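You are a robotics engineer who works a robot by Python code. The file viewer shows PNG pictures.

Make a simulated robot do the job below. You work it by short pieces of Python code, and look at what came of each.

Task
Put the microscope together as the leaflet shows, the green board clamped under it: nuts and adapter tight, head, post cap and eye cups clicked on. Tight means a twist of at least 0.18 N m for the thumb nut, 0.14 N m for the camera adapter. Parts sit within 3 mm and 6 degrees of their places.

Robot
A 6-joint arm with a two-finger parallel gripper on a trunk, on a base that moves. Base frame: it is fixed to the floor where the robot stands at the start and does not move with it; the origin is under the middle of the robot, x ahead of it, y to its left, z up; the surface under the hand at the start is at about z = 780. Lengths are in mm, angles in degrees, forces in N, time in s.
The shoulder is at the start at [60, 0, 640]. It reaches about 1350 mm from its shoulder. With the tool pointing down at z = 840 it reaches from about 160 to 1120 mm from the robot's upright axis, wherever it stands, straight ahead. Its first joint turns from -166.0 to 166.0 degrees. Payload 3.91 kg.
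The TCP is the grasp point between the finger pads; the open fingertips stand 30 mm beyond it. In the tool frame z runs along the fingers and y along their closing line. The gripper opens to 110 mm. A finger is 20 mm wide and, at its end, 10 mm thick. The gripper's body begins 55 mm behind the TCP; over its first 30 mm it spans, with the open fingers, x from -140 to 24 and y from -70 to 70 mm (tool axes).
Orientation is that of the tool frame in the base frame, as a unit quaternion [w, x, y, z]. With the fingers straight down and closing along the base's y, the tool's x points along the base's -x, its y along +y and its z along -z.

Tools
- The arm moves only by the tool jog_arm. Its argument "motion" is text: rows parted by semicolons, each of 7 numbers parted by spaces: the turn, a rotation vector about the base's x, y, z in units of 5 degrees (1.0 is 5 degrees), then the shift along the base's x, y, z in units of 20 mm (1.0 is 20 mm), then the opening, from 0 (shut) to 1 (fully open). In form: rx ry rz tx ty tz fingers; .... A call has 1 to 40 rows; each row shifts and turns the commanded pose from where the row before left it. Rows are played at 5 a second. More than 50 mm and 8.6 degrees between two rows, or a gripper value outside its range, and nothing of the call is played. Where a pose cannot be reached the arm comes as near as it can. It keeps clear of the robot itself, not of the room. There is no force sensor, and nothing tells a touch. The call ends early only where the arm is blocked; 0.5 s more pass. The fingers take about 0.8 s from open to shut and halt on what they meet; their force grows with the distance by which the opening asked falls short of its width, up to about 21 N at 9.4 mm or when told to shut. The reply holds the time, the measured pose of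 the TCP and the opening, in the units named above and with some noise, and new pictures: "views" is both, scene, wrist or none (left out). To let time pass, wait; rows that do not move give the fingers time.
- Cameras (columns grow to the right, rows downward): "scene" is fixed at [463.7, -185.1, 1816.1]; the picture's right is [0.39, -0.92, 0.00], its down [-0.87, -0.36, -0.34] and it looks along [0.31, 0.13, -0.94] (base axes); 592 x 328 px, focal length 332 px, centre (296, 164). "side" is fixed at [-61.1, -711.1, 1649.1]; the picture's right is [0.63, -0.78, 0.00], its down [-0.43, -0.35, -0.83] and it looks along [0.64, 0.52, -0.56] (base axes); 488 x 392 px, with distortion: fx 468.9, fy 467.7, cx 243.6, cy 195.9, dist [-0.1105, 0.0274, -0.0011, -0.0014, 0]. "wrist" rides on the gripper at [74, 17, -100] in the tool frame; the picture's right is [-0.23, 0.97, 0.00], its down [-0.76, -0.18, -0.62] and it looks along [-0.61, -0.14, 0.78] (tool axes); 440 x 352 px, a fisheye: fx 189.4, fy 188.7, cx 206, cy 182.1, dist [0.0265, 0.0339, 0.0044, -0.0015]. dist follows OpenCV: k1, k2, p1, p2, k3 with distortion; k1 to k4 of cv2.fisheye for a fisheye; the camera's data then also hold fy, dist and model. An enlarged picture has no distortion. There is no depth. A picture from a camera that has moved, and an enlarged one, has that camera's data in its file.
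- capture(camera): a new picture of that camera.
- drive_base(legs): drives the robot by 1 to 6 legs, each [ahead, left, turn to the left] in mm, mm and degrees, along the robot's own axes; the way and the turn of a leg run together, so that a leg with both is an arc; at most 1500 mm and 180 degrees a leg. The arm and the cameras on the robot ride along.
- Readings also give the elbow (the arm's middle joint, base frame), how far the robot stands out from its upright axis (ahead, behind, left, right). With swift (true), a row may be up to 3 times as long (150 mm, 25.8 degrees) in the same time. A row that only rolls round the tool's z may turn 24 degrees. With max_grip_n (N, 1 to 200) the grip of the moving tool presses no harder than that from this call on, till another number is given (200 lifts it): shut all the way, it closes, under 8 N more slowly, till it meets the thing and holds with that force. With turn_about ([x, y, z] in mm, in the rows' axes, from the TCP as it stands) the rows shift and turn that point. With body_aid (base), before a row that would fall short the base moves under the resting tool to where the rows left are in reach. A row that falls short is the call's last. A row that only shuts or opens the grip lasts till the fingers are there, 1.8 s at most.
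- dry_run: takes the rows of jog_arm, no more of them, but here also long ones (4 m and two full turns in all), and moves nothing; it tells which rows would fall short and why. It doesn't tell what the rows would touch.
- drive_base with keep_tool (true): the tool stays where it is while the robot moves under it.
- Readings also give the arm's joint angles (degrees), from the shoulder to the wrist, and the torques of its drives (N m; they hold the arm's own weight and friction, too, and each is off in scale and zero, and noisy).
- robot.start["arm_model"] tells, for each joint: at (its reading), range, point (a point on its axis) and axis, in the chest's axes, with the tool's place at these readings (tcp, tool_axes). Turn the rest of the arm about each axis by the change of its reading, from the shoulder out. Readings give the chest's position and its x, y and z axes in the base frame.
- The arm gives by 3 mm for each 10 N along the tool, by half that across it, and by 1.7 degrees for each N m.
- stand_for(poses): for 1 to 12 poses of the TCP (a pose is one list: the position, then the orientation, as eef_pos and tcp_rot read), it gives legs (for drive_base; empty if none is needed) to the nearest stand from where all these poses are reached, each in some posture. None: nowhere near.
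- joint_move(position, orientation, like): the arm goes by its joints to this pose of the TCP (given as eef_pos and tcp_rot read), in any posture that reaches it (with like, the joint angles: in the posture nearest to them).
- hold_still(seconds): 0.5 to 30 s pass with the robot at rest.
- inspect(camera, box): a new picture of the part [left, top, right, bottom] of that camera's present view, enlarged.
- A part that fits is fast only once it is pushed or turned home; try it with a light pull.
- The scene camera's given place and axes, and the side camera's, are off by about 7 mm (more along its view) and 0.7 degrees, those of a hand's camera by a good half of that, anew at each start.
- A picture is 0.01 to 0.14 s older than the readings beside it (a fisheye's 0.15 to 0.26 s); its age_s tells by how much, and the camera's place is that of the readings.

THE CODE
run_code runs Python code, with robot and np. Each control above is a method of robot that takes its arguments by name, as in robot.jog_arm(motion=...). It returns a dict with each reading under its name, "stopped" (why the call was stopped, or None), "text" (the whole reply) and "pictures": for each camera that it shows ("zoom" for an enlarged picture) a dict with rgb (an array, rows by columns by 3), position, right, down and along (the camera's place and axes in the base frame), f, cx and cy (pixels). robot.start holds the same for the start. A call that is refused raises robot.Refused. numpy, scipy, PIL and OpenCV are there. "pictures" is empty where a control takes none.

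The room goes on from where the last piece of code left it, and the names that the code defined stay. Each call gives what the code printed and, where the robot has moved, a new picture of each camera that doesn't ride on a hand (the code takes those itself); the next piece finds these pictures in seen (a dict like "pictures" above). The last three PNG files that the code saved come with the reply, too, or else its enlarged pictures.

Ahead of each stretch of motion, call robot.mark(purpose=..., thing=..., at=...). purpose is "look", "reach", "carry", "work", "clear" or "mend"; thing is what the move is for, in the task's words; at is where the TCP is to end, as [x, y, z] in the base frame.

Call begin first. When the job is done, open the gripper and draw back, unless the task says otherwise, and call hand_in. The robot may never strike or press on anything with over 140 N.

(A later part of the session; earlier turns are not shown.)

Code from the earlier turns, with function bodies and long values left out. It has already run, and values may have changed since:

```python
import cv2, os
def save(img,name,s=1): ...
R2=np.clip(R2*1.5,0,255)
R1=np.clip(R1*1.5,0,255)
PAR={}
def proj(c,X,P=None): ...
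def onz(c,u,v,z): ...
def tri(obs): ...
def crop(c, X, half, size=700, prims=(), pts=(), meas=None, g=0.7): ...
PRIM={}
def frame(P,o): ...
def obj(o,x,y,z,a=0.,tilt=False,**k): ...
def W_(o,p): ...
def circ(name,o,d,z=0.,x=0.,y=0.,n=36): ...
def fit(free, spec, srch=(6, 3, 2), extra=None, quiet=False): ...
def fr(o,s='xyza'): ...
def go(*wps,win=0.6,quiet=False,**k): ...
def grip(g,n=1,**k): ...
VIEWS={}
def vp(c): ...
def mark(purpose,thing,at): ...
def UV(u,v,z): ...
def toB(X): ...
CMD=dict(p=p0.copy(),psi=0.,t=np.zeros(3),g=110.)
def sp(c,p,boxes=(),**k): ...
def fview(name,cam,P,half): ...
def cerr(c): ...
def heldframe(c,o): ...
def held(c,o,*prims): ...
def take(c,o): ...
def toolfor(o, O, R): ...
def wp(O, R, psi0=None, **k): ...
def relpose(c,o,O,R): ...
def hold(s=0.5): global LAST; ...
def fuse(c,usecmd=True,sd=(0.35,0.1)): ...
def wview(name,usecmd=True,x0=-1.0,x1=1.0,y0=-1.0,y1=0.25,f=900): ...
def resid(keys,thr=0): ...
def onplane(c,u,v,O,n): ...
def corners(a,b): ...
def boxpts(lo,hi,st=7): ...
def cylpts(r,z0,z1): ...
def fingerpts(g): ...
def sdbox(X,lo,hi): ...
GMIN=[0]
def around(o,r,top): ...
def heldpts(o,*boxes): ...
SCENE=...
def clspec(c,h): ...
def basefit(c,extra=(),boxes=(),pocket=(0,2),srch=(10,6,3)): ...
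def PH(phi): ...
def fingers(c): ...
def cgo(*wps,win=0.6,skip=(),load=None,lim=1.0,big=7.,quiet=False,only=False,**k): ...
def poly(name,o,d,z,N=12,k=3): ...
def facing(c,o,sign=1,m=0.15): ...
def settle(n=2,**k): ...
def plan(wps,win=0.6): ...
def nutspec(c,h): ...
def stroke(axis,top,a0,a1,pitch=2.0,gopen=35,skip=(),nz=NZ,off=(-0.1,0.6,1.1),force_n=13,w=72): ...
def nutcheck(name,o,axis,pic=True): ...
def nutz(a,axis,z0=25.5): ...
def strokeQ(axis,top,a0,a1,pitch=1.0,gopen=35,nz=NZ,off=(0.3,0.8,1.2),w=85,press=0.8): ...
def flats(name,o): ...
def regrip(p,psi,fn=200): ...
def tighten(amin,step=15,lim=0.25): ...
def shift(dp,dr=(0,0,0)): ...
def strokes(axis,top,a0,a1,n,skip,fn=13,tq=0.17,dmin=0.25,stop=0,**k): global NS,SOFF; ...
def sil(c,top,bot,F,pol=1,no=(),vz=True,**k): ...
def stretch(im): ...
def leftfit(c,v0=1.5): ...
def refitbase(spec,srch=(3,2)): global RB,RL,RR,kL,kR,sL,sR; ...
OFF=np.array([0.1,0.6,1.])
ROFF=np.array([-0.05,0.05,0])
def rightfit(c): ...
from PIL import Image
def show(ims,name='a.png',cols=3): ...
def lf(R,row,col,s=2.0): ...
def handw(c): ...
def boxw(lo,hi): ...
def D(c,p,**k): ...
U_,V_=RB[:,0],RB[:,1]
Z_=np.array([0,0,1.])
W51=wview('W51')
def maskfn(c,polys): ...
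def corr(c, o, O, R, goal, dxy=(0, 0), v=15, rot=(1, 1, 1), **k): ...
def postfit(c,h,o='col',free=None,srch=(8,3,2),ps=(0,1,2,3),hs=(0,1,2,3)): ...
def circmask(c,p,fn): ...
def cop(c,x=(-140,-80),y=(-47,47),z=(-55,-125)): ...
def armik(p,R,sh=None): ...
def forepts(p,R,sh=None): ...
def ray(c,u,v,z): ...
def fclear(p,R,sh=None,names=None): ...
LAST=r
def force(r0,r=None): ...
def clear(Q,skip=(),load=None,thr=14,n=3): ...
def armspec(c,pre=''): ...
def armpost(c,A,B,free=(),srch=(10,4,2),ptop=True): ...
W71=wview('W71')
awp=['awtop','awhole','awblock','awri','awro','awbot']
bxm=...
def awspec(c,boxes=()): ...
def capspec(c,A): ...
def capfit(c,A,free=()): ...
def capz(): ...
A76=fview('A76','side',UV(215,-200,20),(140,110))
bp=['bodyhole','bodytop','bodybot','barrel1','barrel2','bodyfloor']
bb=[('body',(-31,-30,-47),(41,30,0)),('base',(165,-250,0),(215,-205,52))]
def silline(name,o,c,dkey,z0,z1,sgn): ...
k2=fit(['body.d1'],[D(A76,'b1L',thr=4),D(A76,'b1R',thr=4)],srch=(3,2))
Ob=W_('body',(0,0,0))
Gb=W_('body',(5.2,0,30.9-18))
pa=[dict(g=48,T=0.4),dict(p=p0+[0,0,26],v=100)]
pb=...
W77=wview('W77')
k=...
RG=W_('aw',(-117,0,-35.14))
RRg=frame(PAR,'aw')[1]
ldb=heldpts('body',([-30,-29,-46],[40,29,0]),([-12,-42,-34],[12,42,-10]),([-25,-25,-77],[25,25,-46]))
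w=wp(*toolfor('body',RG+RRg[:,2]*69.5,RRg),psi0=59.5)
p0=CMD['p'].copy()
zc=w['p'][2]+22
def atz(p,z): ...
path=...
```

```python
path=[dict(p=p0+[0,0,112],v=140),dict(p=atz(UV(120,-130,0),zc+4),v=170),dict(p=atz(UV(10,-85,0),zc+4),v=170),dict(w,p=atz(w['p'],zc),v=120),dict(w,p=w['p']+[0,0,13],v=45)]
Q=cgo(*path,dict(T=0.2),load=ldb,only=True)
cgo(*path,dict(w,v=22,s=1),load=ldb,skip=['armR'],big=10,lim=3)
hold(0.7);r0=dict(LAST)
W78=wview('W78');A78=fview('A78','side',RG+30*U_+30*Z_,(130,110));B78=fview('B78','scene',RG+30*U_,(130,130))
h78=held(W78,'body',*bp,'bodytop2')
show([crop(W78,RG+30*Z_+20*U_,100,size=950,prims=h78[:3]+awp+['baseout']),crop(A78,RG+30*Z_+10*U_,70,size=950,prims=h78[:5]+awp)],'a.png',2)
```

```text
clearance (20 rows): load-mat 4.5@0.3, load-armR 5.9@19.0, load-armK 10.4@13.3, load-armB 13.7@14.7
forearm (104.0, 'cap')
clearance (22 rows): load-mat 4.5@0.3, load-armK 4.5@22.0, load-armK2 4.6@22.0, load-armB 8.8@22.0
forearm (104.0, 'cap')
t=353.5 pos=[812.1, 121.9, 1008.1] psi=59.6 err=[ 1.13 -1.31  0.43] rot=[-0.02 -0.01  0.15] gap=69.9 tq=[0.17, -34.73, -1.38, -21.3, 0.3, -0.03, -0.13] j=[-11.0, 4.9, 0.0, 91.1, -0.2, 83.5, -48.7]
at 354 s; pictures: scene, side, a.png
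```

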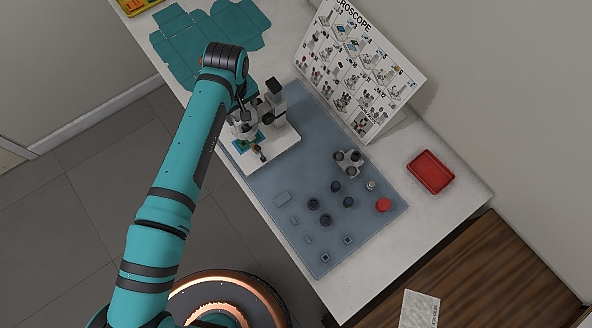

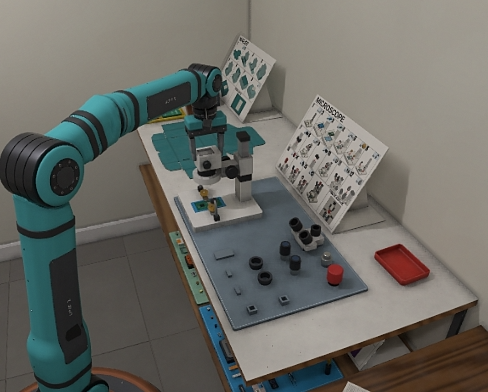

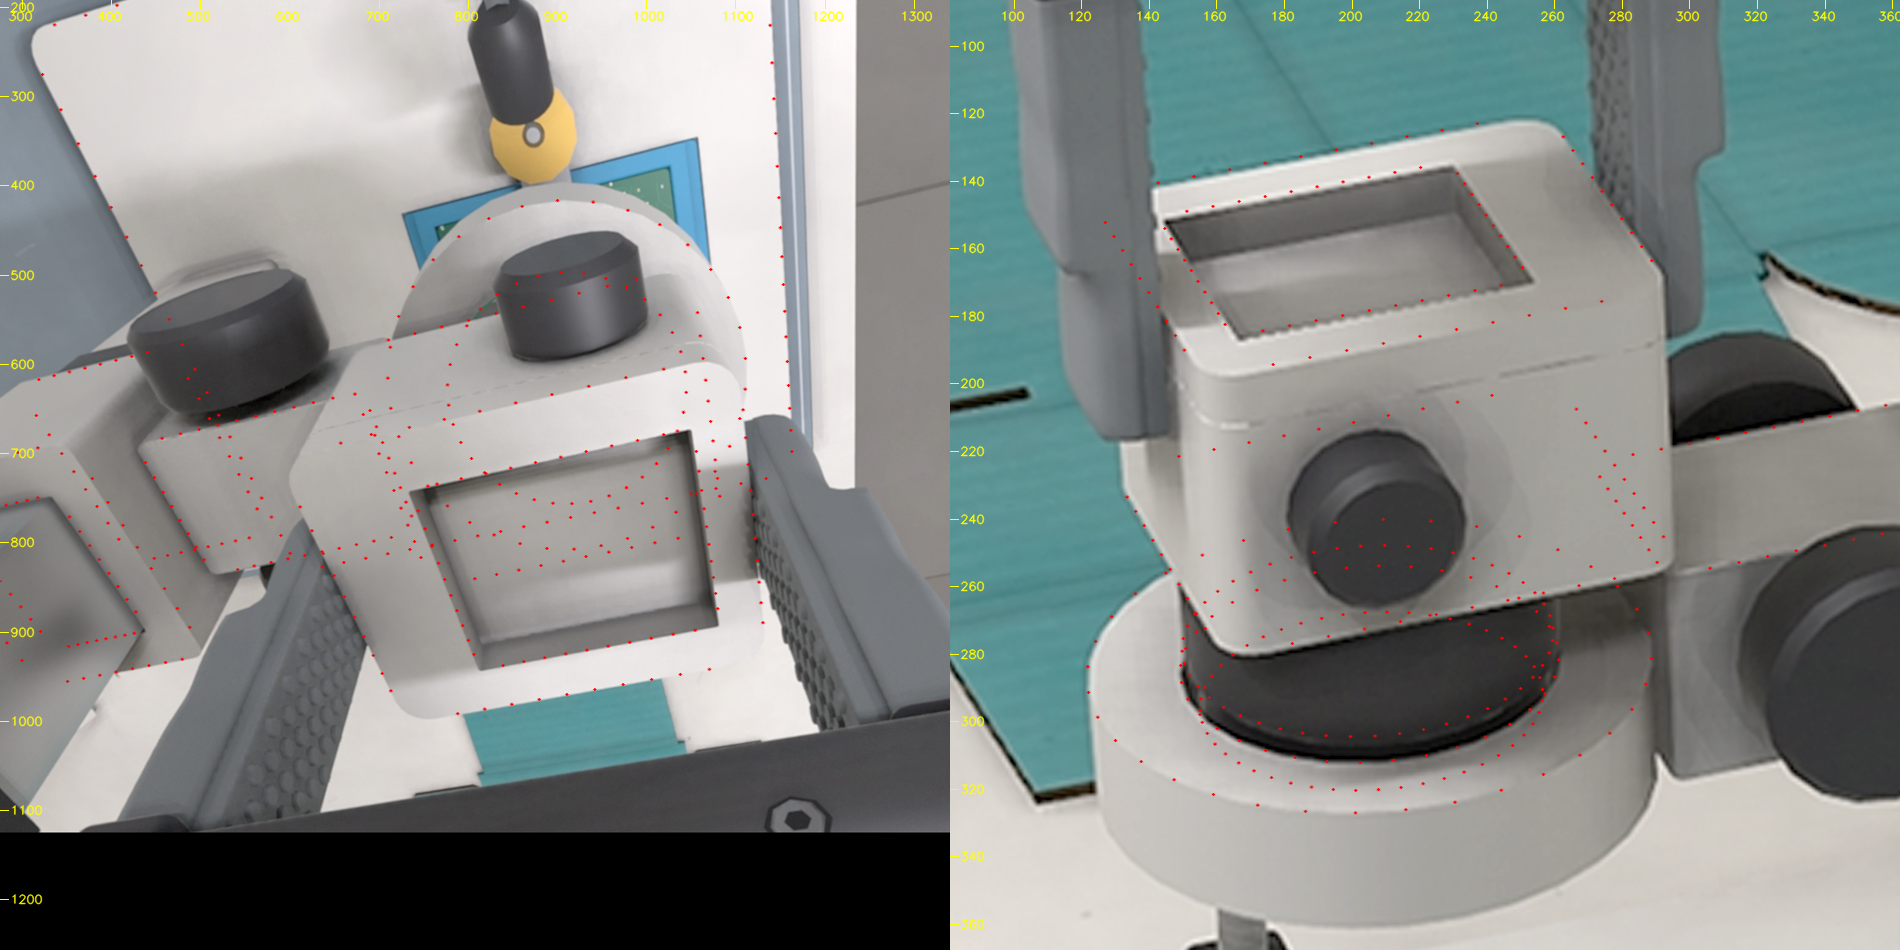

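```python
circ('awrb','aw','arm.ro',z=-55,x='arm.rx',n=48);circ('awro','aw','arm.ro',z='arm.rz',x='arm.rx',n=48);circ('awri','aw','arm.ri',z='arm.rz',x='arm.rx',n=48)
def bodyfit(c,A,B=None,free=(),srch=(8,3,2)):
    fuse(c,usecmd=False,sd=(1.,0.12));h=held(c,'body',*bp,'bodytop2');n=c['name']+':'
    z=toB(heldframe(c,'body')(PAR)[0])[2]
    hb=[('base',(-33,-32,z-47),(43,32,z+1)),('base',(-14,-44,z-36),(14,44,z-8)),('base',(-26,-26,z-70),(26,26,z-46))]
    rb=[('base',(-28,-28,101),(28,28,118))]
    S=[D(c,n+'bodyhole',sides=[0,1,3],pol=1,thr=3),D(c,n+'bodytop',sides=[1],pol=-1,thr=6),
       sp(c,'baseout',bxm+hb,sides=[0,2,3],thr=2.),sp(c,'pocket',bxm+hb,sides=[0,2,3],pol=1,thr=4),sp(c,'awrb',hb+rb+[('base',(-44,-5,95),(44,44,125))],thr=3),
       D(A,n+'bodyhole',sides=[0,1],pol=1,thr=3),D(A,n+'bodytop',sides=[1],pol=-1,thr=6),D(A,n+'bodybot',sides=[3],pol=-1,thr=6),D(A,n+'bodytop2',sides=[3],pol=-1,thr=2),
       sp(A,'awri',hb+[('base',(-30,-8,100),(30,30,125))],pol=1,thr=6)]
    k=fit(vp(c)+list(free),S,srch=srch,quiet=True);resid(k)
    print(cerr(c),relpose(c,'body',W_('aw',(-117,0,-35.14)),frame(PAR,'aw')[1]));return k,h
k,h78=bodyfit(W78,A78,free=['bodyH.x','bodyH.y','bodyH.z','bodyH.a']);print({k_:round(v,2) for k_,v in PAR.items() if k_.startswith('bodyH.')})
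show([crop(W78,RG+30*Z_+20*U_,100,size=950,prims=h78[:3]+['awrb','baseout'],meas=k),crop(A78,RG+20*Z_+10*U_,55,size=950,prims=h78[:5]+awp,meas=k)],'a.png',2)
```

```text
A78/W78:bodybot:10:0.03 A78/W78:bodyhole:20:0.18 A78/W78:bodytop:10:0.04 A78/W78:bodytop2:6:0.01 A78/awri:14:0.09 W78/W78:bodyhole:30:0.06 W78/W78:bodytop:7:0.14 W78/awrb:16:0.47 W78/baseout:38:0.10
(array([ 0.04, -0.74, -0.78]), array([ 0.08, -0.01,  0.16])) (array([ 0.24,  0.02, 69.45]), array([-0.1 , -0.07,  0.34]))
{'bodyH.x': 0.33, 'bodyH.y': 4.97, 'bodyH.z': -11.5, 'bodyH.a': -89.77, 'bodyH.p': np.float64(-0.15), 'bodyH.r': np.float64(-0.07)}
at 354 s; pictures: a.png
```

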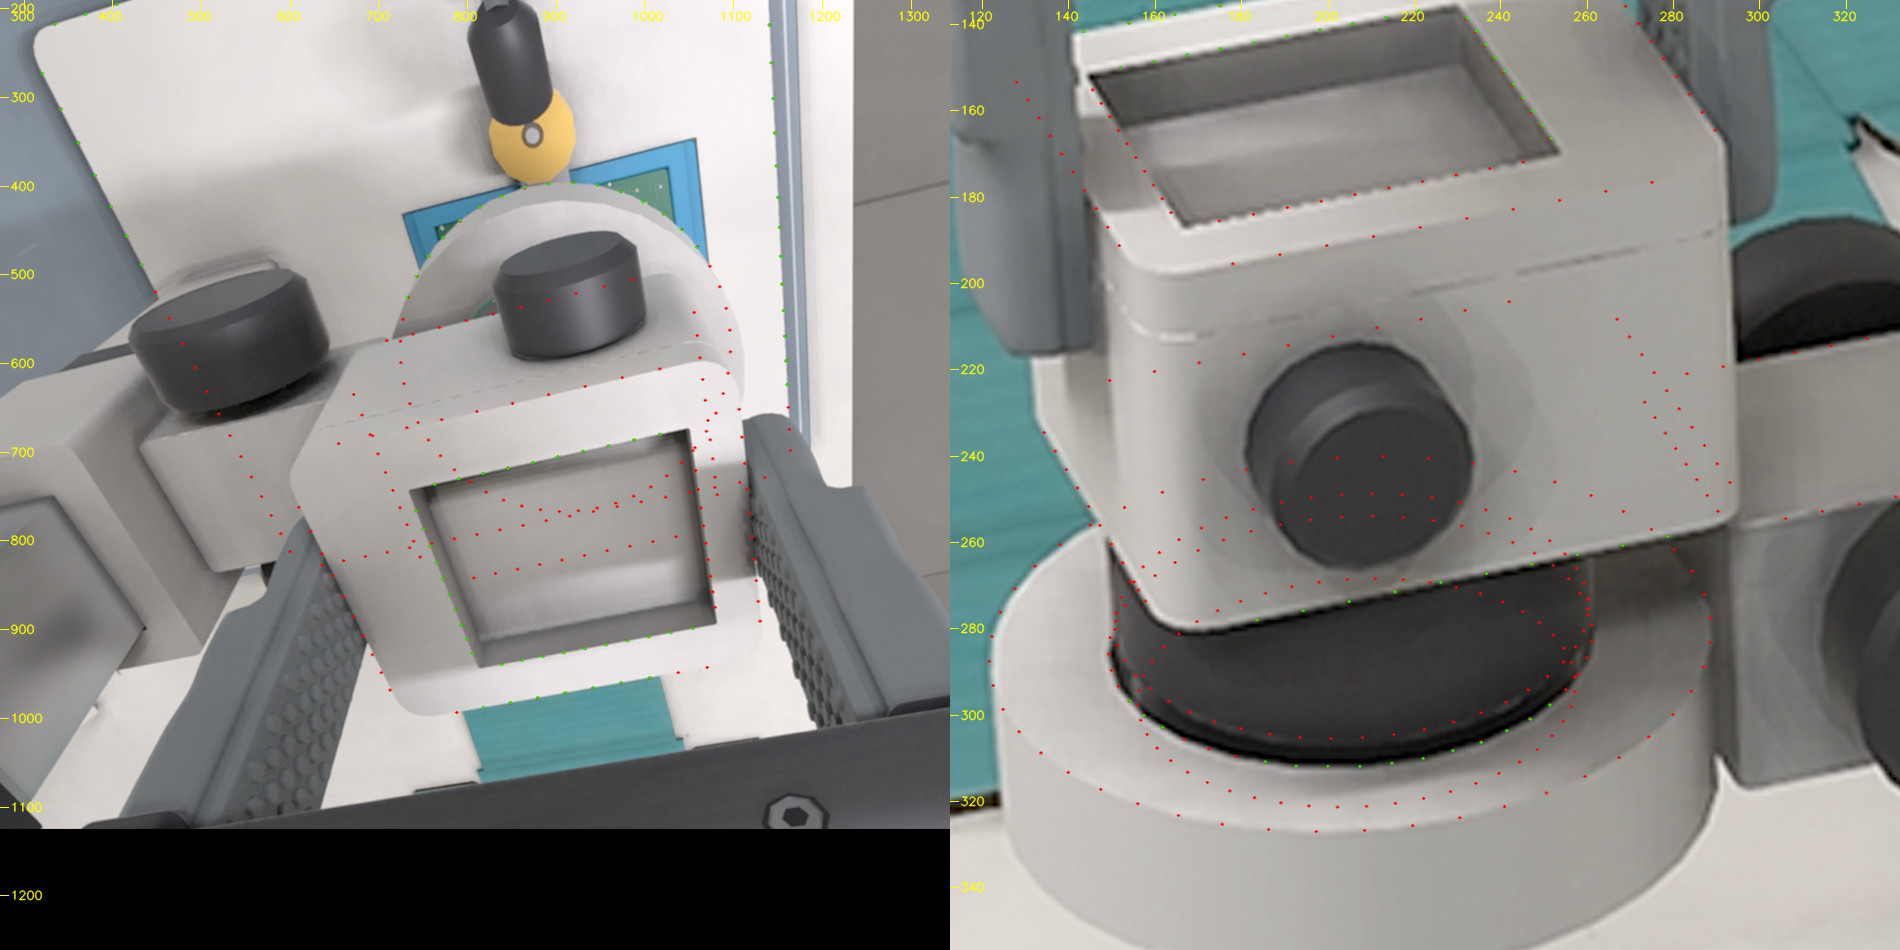

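```python
ez=RRg[:,2]
go(dict(p=CMD['p']-0.15*U_-6*ez,psi=CMD['psi']-0.3,v=12,s=1));F=force(r0);print(F)
if F.mean()<4:
    go(dict(p=CMD['p']-5*ez,v=14,s=1));F=force(r0);print(F)
    if F.mean()<4:
        go(dict(p=CMD['p']-13.5*ez,v=22,s=1));F=force(r0);print(F)
hold(0.5);print(force(r0))
W79=wview('W79');A79=fview('A79','side',RG+30*U_+30*Z_,(130,110))
k,h79=bodyfit(W79,A79)
show([crop(A79,RG+20*Z_+10*U_,65,size=950,prims=h79[:5]+awp,meas=k)],'a.png',2)
```

```text
t=355.5 pos=[811.2, 121.8, 1002.3] psi=59.3 err=[ 0.31 -1.48  0.63] rot=[ 0.14 -0.05 -0.12] gap=69.9 tq=[-0.76, -35.54, -1.36, -21.38, 0.24, 0.02, -0.07] j=[-10.9, 5.0, 0.0, 91.6, -0.1, 82.9, -48.4]
[0.18 0.  ]
t=356.7 pos=[812.0, 121.0, 996.0] psi=59.3 err=[ 1.07 -2.27 -0.67] rot=[ 0.18  0.11 -0.06] gap=69.9 tq=[0.66, -35.31, -1.43, -20.62, -0.22, -0.09, -0.04] j=[-10.8, 5.1, 0.0, 92.0, 0.0, 82.5, -48.5]
[0.54 1.37]
t=358.2 pos=[811.7, 121.5, 984.2] psi=59.3 err=[ 0.66 -1.75  1.03] rot=[ 0.04 -0.11 -0.06] gap=69.9 tq=[-0.92, -35.2, -1.16, -21.11, 0.26, 0.06, -0.14] j=[-10.9, 5.1, 0.0, 93.4, -0.2, 81.0, -48.3]
[0.71 0.49]
[0.15 1.75]
A79/W79:bodybot:2:0.25 A79/W79:bodyhole:20:0.10 A79/W79:bodytop:10:0.03 A79/W79:bodytop2:6:0.03 A79/awri:1:1.49 W79/W79:bodyhole:30:0.07 W79/W79:bodytop:6:0.26 W79/awrb:12:0.46 W79/baseout:38:0.06 W79/pocket:5:0.13
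(array([ 0.15, -1.06,  0.15]), array([-0.01,  0.01, -0.04])) (array([ 0.36, -0.17, 45.87]), array([-0.19, -0.1 , -0.16]))
at 359 s; pictures: scene, side, a.png
```

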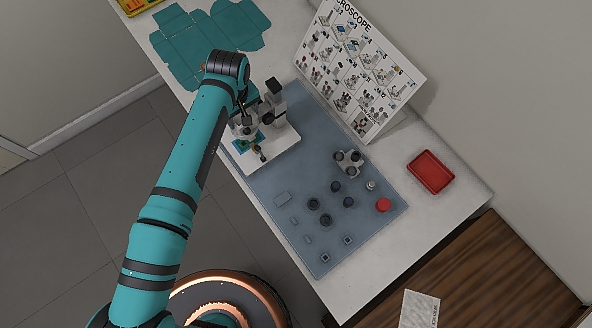

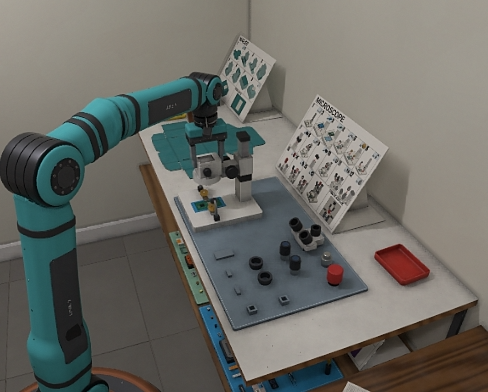

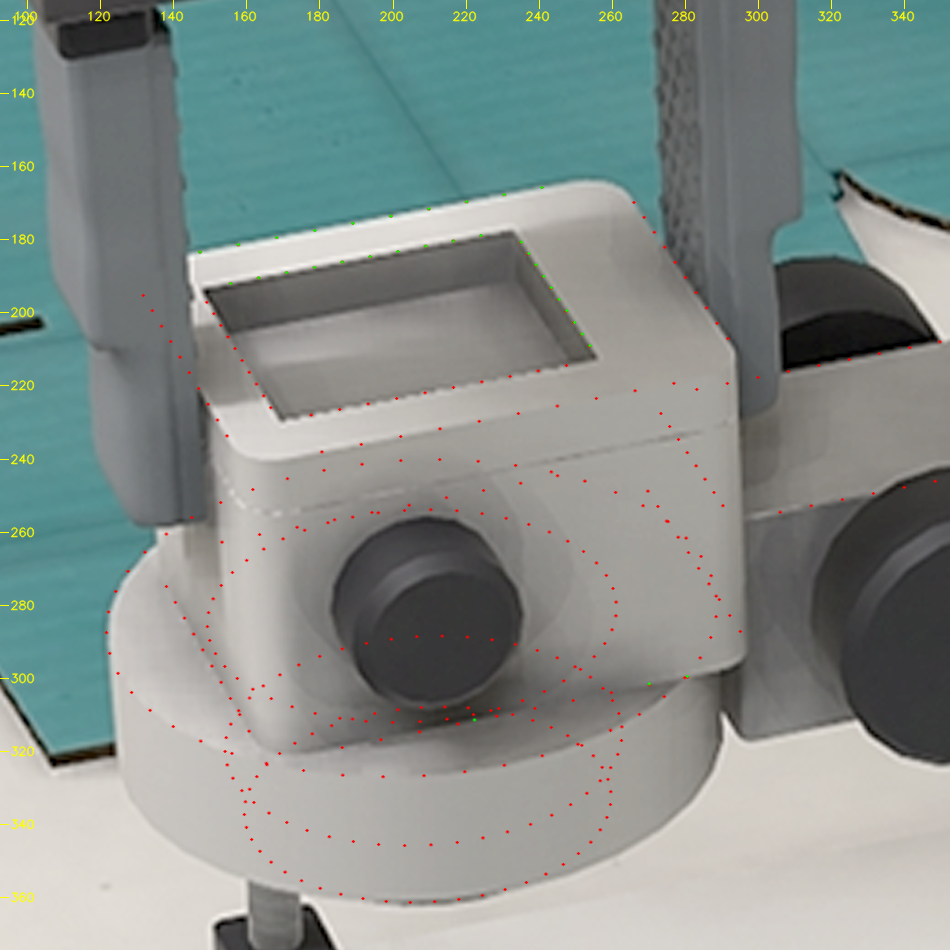

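```python
Ph=UV(215,-258,10)
A80=fview('A80','side',Ph,(85,75));B80=fview('B80','scene',Ph,(85,85))
show([crop(A80,Ph,70,size=950,g=0.55),crop(B80,Ph,70,size=950,g=0.55)],'a.png',2)
show([crop(W51,Ph,75,size=630,g=0.6),crop(W71,UV(195,-258,10),60,size=630),crop(VIEWS['W19'],Ph,75,size=630)],'b.png',3)
print([(n,toB(np.array(c['position'])).round()) for n,c in VIEWS.items() if c['cam']=='wrist' and all(0<x<m for x,m in zip(proj(c,Ph)[0],c['rgb'].shape[1::-1])) and (Ph-c['position'])@np.array(c['along'])>0])
```

```text
Traceback (most recent call last):
  File "code156", line 4, in <module>
    show([crop(W51,Ph,75,size=630,g=0.6),crop(W71,UV(195,-258,10),60,size=630),crop(VIEWS['W19'],Ph,75,size=630)],'b.png',3)
                                                                               ~~~~^^^^^^^^^^^^^^^^^^^^^^^^^^^^^
IndexError: list index out of range
at 359 s; pictures: a.png
```

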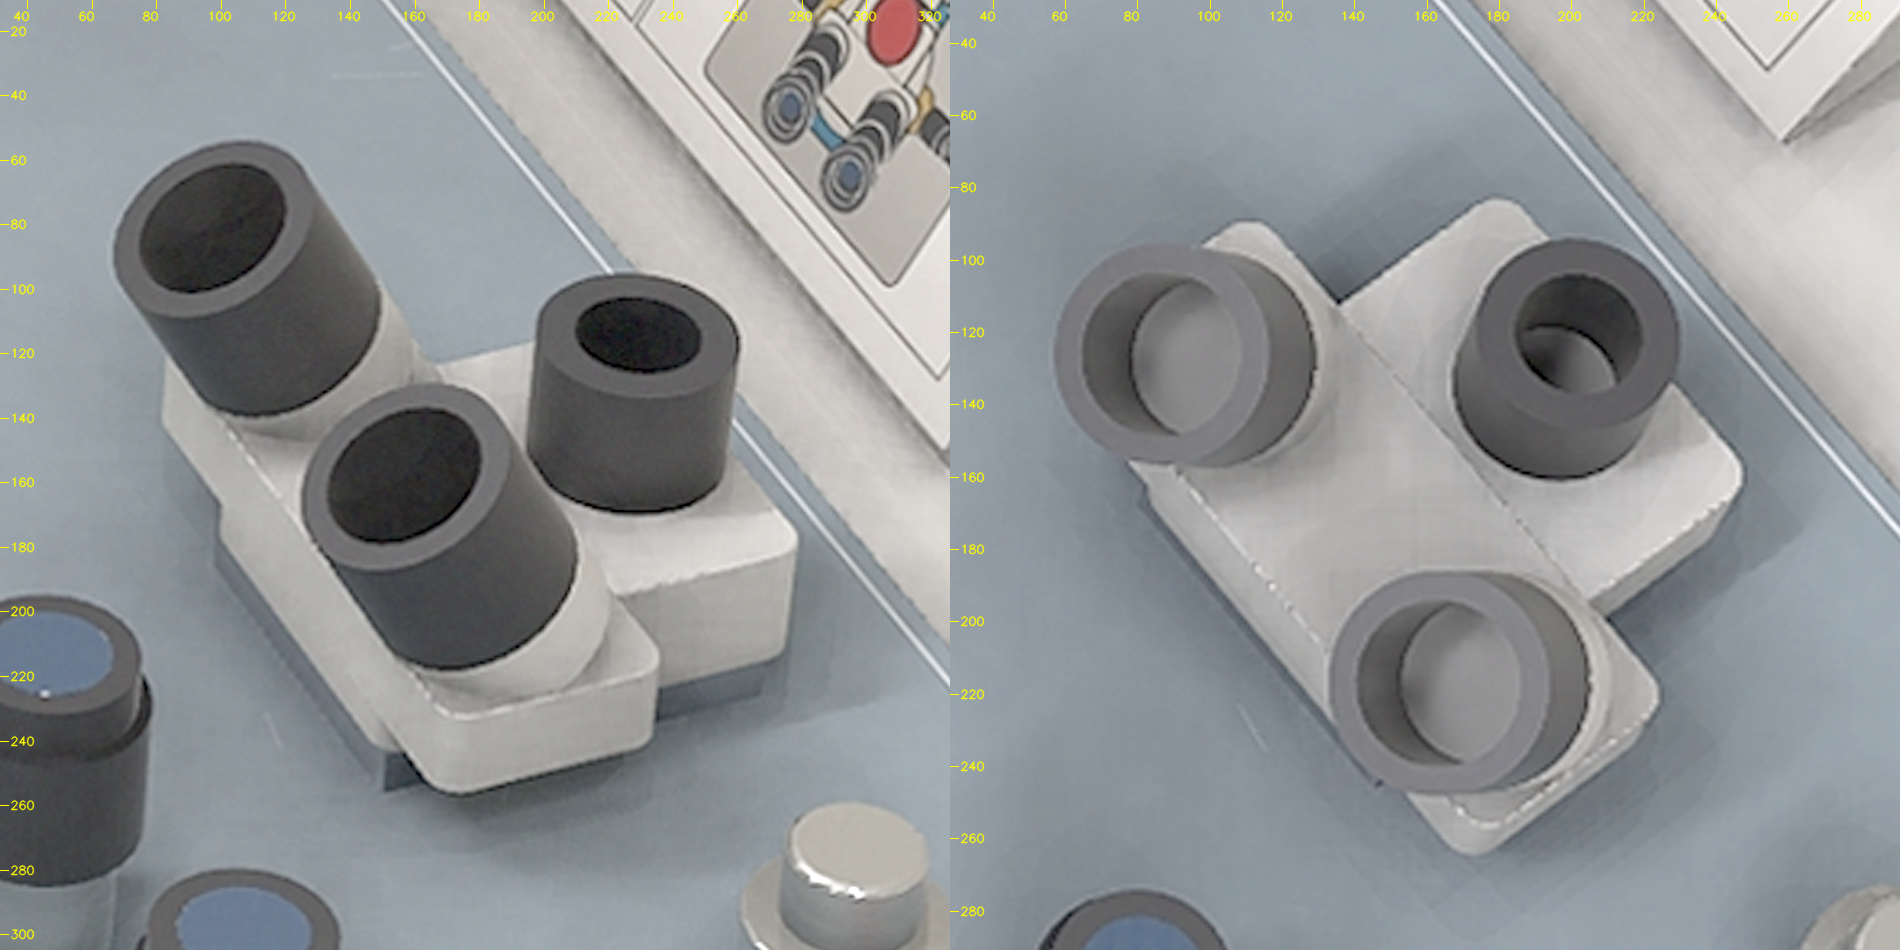

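```python
def mk(name,f,side):
    f.side=np.array(side);PRIM[name]=f
def val(P,x): return P[x] if isinstance(x,str) else (x(P) if callable(x) else x)
def circT(name,o,d,cen,tilt,along=0.,n=36):
    # circle whose axis leans by tilt toward -x
    th=np.linspace(0,2*np.pi,n,endpoint=False)
    def f(P):
        O,R=frame(P,o);t=np.radians(val(P,tilt));ax=np.array([-np.sin(t),0,np.cos(t)]);e1=np.array([np.cos(t),0,np.sin(t)]);e2=np.array([0,1.,0])
        c=np.array([val(P,x) for x in cen])+ax*val(P,along);r=val(P,d)/2
        X=c+r*(np.outer(np.cos(th),e1)+np.outer(np.sin(th),e2));T=np.outer(-np.sin(th),e1)+np.outer(np.cos(th),e2)
        return O+X@R.T,T@R.T
    mk(name,f,((th+np.pi/4)//(np.pi/2)).astype(int)%4)
def seg(name,o,a,b,n=8):
    s=np.linspace(0,1,n)[:,None]
    def f(P):
        O,R=frame(P,o);A=np.array([val(P,x) for x in a]);B=np.array([val(P,x) for x in b]);T=(B-A)/np.linalg.norm(B-A)
        return O+(A+s*(B-A))@R.T,np.tile(R@T,(n,1))
    mk(name,f,np.zeros(n,int))
neg=lambda k:(lambda P:-P[k])
plus=lambda k,d:(lambda P:P[k]+d)
obj('hd',*UV(240.7,-258.5,28.4),a=PAR['base.a'])
PAR.update({'hd.pi':18.5,'hd.po':30.,'hd.tx':-55.,'hd.ty':31.3,'hd.tz':13.5,'hd.ta':25.,'hd.ti':23.5,'hd.to':32.,'hd.xf':-54.,'hd.xb':14.5,'hd.bw':32.,'hd.bz':-22.,'hd.bb':-40.,'hd.pw':49.,'hd.pz':-20.,'hd.pb':-32.,'hd.px':-20.})
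circT('portin','hd','hd.pi',(0,0,0),0);circT('portout','hd','hd.po',(0,0,0),0)
for s,y in(('L','hd.ty'),('R',neg('hd.ty'))):
    circT('tin'+s,'hd','hd.ti',('hd.tx',y,'hd.tz'),'hd.ta');circT('tout'+s,'hd','hd.to',('hd.tx',y,'hd.tz'),'hd.ta')
hp=['portin','portout','tinL','tinR','toutL','toutR']
S=[D(c,p,pol=1,thr=2) for c in(A80,B80) for p in('portin','tinL','tinR')]+[D(A80,'toutL',sides=[0,1,2],thr=3),D(B80,'toutL',sides=[1,2],thr=2),D(A80,'portout',sides=[0,1],pol=1,thr=4),D(B80,'portout',sides=[0,1],pol=1,thr=4)]
k=fit(fr('hd')+['hd.pi','hd.po','hd.tx','hd.ty','hd.tz','hd.ta','hd.ti','hd.to'],S,srch=(4,2,2));print(toB(W_('hd',(0,0,0))))
def loc(o,X): O,R=frame(PAR,o);return R.T@(np.asarray(X)-O)
for nm,a,b in(('block back right top',(277,177),(246,160)),('plate back right top',(234,213),(223,220)),('plate front right top',(170,233),(176,257)),('junction R',(222,195),(204,193)),('junction L',(165,124),(135,112))):
    r=tri([(A80,*a),(B80,*b)]);print(nm,loc('hd',r[0]).round(1),r[1])
show([crop(A80,Ph,60,size=950,g=0.55,prims=hp,meas=k),crop(B80,Ph,60,size=950,g=0.55,prims=hp,meas=k)],'a.png',2)
show([crop(W51,Ph,75,size=800,g=0.6,prims=hp),crop(W71,UV(195,-258,10),60,size=800,prims=hp)],'b.png',3)
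```

```text
hd.x=883.23(0.10)  hd.y=-218.89(0.05)  hd.z=836.21(0.11)  hd.a=-30.57(0.07)  hd.pi=18.44(0.10)  hd.po=29.82(0.16)  hd.tx=-55.05(0.09)  hd.ty=31.03(0.05)  hd.tz=12.52(0.12)  hd.ta=29.93(0.50)  hd.ti=23.46(0.07)  hd.to=31.91(0.13)
   res A80/portin:36:0.07 A80/tinL:36:0.07 A80/tinR:36:0.04 B80/portin:32:0.09 B80/tinL:24:0.16 B80/tinR:24:0.11 A80/toutL:25:0.07 B80/toutL:18:0.05 A80/portout:18:0.04 B80/portout:18:0.05
[ 240.08 -258.05   29.23]
Traceback (most recent call last):
  File "code157", line 31, in <module>
    r=tri([(A80,*a),(B80,*b)]);print(nm,loc('hd',r[0]).round(1),r[1])
TypeError: ray() missing 1 required positional argument: 'z'
at 359 s; pictures: none, as the robot has not moved
```

```python
import types
def names(co):
    s=set(co.co_names)
    for c in co.co_consts:
        if isinstance(c,types.CodeType): s|=names(c)
    return s
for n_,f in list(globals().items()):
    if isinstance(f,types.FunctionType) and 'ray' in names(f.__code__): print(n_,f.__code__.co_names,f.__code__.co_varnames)
import dis;dis.dis(onz)
```

```text
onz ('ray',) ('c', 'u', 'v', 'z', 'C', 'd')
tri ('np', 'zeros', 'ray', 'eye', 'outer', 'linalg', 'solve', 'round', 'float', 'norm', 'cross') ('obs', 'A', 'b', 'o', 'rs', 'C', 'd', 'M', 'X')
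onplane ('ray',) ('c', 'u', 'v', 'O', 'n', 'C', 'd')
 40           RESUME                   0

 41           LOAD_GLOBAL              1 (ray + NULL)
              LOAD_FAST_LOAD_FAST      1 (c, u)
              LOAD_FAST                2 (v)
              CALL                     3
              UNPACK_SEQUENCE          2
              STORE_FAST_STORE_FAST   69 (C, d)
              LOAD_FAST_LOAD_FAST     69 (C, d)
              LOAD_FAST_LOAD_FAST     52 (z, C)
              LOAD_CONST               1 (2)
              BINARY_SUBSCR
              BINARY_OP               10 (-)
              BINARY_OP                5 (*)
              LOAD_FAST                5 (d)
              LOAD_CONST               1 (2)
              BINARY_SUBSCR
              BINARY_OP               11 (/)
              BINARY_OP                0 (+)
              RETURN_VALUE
at 359 s; pictures: none, as the robot has not moved
```

```python
def ray(c,u,v):
    C=np.array(c['position'],float);r,dn,al=[np.array(c[k_],float) for k_ in('right','down','along')]
    d0=al+r*(u-c['cx'])/c['f']+dn*(v-c['cy'])/c['f'];P=[]
    for L in((100,400) if c['cam']=='wrist' else (700,1500)):
        X=C+d0*L
        for _ in range(8):
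            e=np.array([u,v])-proj(c,X)[0];X=X+(r*e[0]+dn*e[1])*L/c['f']
        P.append(X)
    d=(P[1]-P[0])/np.linalg.norm(P[1]-P[0]);return P[0]-d*((P[0]-C)@d),d
for nm,a,b in(('block back right top',(277,177),(246,160)),('plate back right top',(234,213),(223,220)),('plate front right top',(170,233),(176,257)),('junction R',(222,195),(204,193)),('junction L',(165,124),(135,112))):
    r=tri([(A80,*a),(B80,*b)]);print(nm,loc('hd',r[0]).round(1),r[1])
show([crop(A80,Ph,60,size=950,g=0.55,prims=hp,meas=k),crop(B80,Ph,60,size=950,g=0.55,prims=hp,meas=k)],'a.png',2)
show([crop(W51,Ph,75,size=800,g=0.6,prims=hp),crop(W71,UV(195,-258,10),60,size=800,prims=hp)],'b.png',3)
```

```text
block back right top [ 12.7 -27.4 -21.1] [0.13, 0.13]
plate back right top [-20.2 -46.1 -18.8] [0.07, 0.07]
plate front right top [-53.  -46.7 -20.4] [0.42, 0.42]
junction R [-16.7 -28.  -23. ] [0.17, 0.17]
junction L [-17.   29.6 -22.7] [0.04, 0.04]
at 359 s; pictures: a.png, b.png
```

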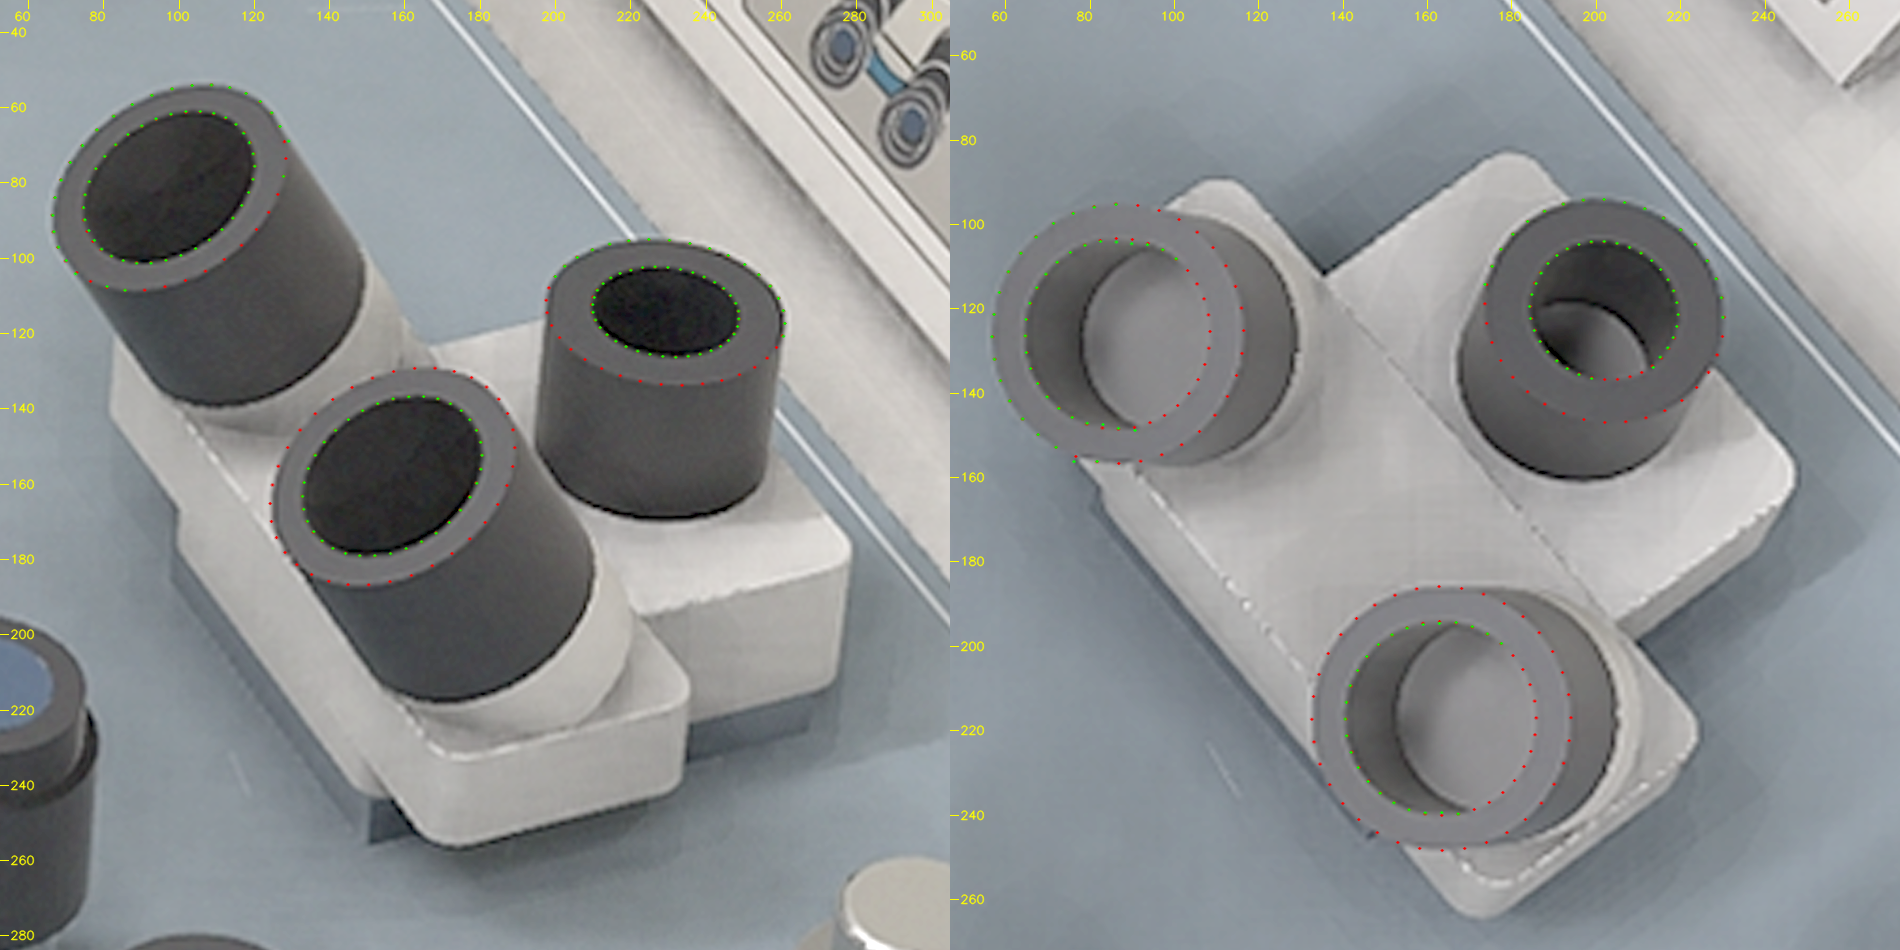

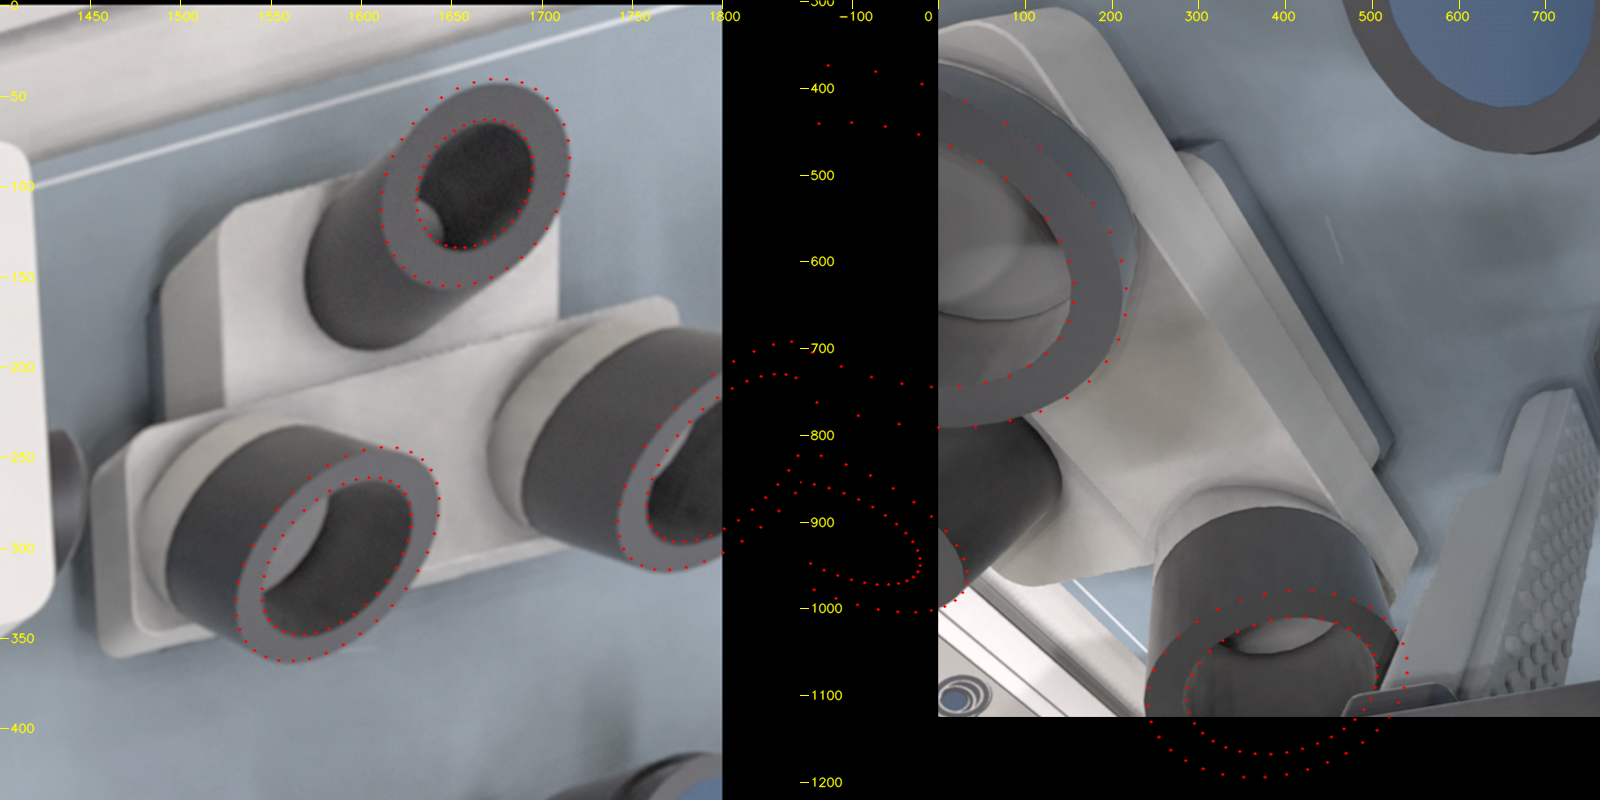

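```python
PAR.update({'hd.ta':30.,'hd.xf':-55.,'hd.xb':15.,'hd.bw':29.,'hd.bz':-22.,'hd.bb':-41.,'hd.pw':48.,'hd.pz':-20.,'hd.pb':-33.,'hd.px':-18.})
seg('hbRt','hd',(-14,neg('hd.bw'),'hd.bz'),(9,neg('hd.bw'),'hd.bz'));seg('hbLt','hd',(9,'hd.bw','hd.bz'),(-14,'hd.bw','hd.bz'))
seg('hbRb','hd',(-6,neg('hd.bw'),'hd.bb'),(9,neg('hd.bw'),'hd.bb'));seg('hbLb','hd',(9,'hd.bw','hd.bb'),(-10,'hd.bw','hd.bb'))
seg('hbBt','hd',('hd.xb',-23,'hd.bz'),('hd.xb',-12,'hd.bz'),5);seg('hbBt2','hd',('hd.xb',18,'hd.bz'),('hd.xb',23,'hd.bz'),3)
seg('hbFb','hd',('hd.xf',22,'hd.bb'),('hd.xf',-22,'hd.bb'),10);seg('hpFt','hd',('hd.xf',12,'hd.pz'),('hd.xf',-12,'hd.pz'))
seg('hpRb','hd',(-50,neg('hd.pw'),'hd.pb'),(-23,neg('hd.pw'),'hd.pb'));seg('hpRt','hd',(-50,neg('hd.pw'),'hd.pz'),(-23,neg('hd.pw'),'hd.pz'))
seg('hpFb','hd',('hd.xf',43,'hd.pb'),('hd.xf',33,'hd.pb'),5);seg('hpBt','hd',('hd.px',32,'hd.pz'),('hd.px',43,'hd.pz'),5)
he=['hbRt','hbLt','hbRb','hbLb','hbBt','hbBt2','hbFb','hpFt','hpRb','hpRt','hpFb','hpBt']
S=[D(A80,p,pol=-1,thr=3) for p in('hbRt','hbRb','hbBt','hbFb','hpRb','hpRt','hpFb')]+[D(B80,p,pol=-1,thr=3) for p in('hbRt','hbLt','hbRb','hbBt','hbFb','hpRb','hpBt','hpFt')]+[D(W71,'hbFb',pol=-1,thr=3),D(W71,'hpFt',pol=-1,thr=2)]
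k=fit(['hd.xf','hd.xb','hd.bw','hd.bz','hd.bb','hd.pw','hd.pz','hd.pb','hd.px'],S[:-2],srch=(4,2,2))
show([crop(A80,Ph,60,size=950,g=0.55,prims=he,meas=k),crop(B80,Ph,60,size=950,g=0.55,prims=he,meas=k)],'a.png',2)
```

```text
hd.xf=-53.31(0.11)  hd.xb=14.92(0.16)  hd.bw=29.06(0.08)  hd.bz=-22.37(0.17)  hd.bb=-41.86(0.18)  hd.pw=47.80(0.16)  hd.pz=-21.09(0.26)  hd.pb=-34.49(0.23)  hd.px=-17.82(0.20)
   res A80/hbRt:8:0.16 A80/hbRb:8:0.31 A80/hbBt:5:0.03 A80/hbFb:10:0.26 A80/hpRb:8:0.19 A80/hpRt:5:0.24 A80/hpFb:5:0.77 B80/hbRt:8:0.17 B80/hbLt:8:0.06 B80/hbRb:8:0.08 B80/hbBt:5:0.06 B80/hbFb:10:0.25 B80/hpRb:8:0.35 B80/hpBt:5:0.07 B80/hpFt:6:1.29
at 359 s; pictures: a.png
```

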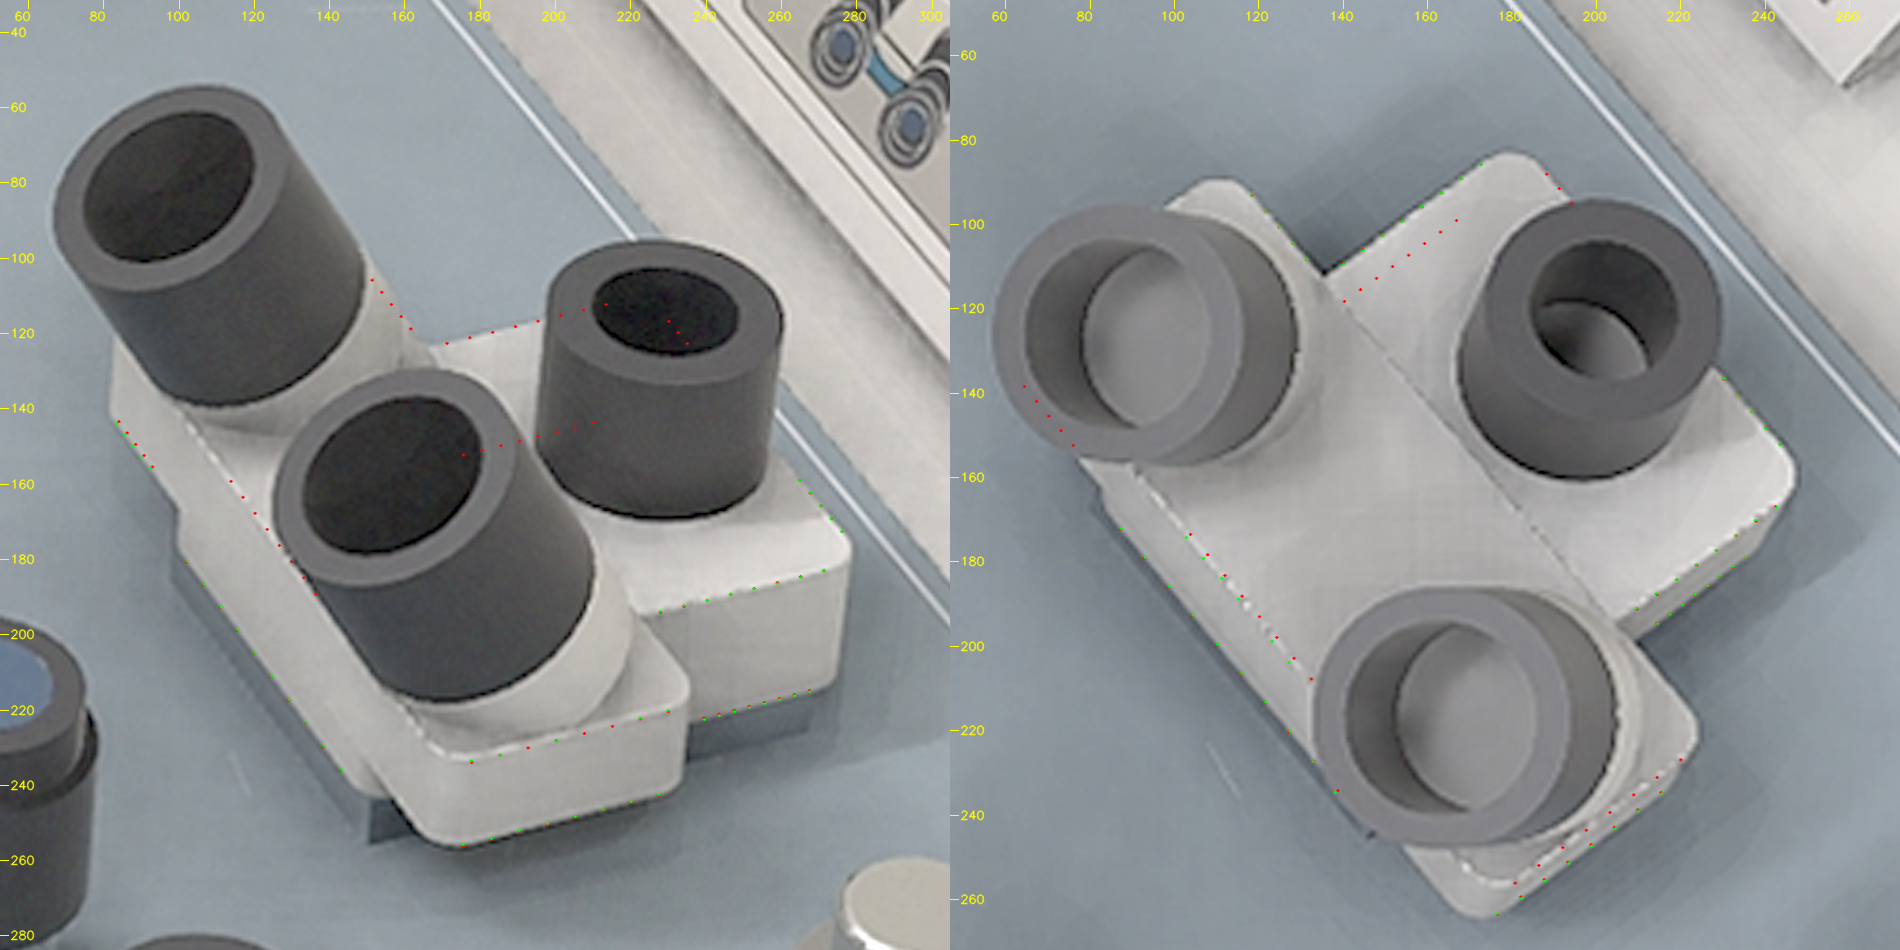

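```python
from PIL import ImageDraw
def zoomarr(R,x0,y0,x1,y1,s):
    a=cv2.resize(np.clip(R[y0:y1,x0:x1],0,255).astype(np.uint8),None,fx=s,fy=s,interpolation=cv2.INTER_LINEAR);im=Image.fromarray(a);d=ImageDraw.Draw(im)
    for y in range((y0//10+1)*10,y1,10): d.line([(0,(y-y0+0.5)*s),(14,(y-y0+0.5)*s)],fill='yellow');d.text((16,(y-y0+0.5)*s-5),str(y),fill='red')
    return np.array(im)
save(np.hstack([zoomarr(R1,1410,950,1690,1265,3),zoomarr(R2,1395,950,1675,1265,3)]),'a.png')
for R,xc in((R1,1547),(R2,1534)):
    col=R[955:1260,xc-3:xc+4].astype(float).mean(1);red=col[:,0]-col[:,1];ys=np.arange(955,1260)
    m=red>red.max()/2;print('red',ys[m].min(),ys[m].max(),(ys[m].min()+ys[m].max())/2)
    g=col.mean(1);m=(g<90)&(ys>972)&(ys<1020);print('cap',ys[m].min(),ys[m].max(),(ys[m].min()+ys[m].max())/2)
    for dx in(-112,112):
        g=R[1130:1180,xc+dx-4:xc+dx+5].astype(float).mean((1,2));y=np.arange(1130,1180);m=g<95;print('lamp',y[m].min(),y[m].max(),(y[m].min()+y[m].max())/2)
```

```text
red 1103 1151 1127.0
cap 976 1015 995.5
lamp 1144 1164 1154.0
lamp 1145 1166 1155.5
red 1103 1149 1126.0
cap 976 1014 995.0
lamp 1144 1164 1154.0
lamp 1144 1164 1154.0
at 359 s; pictures: a.png
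```

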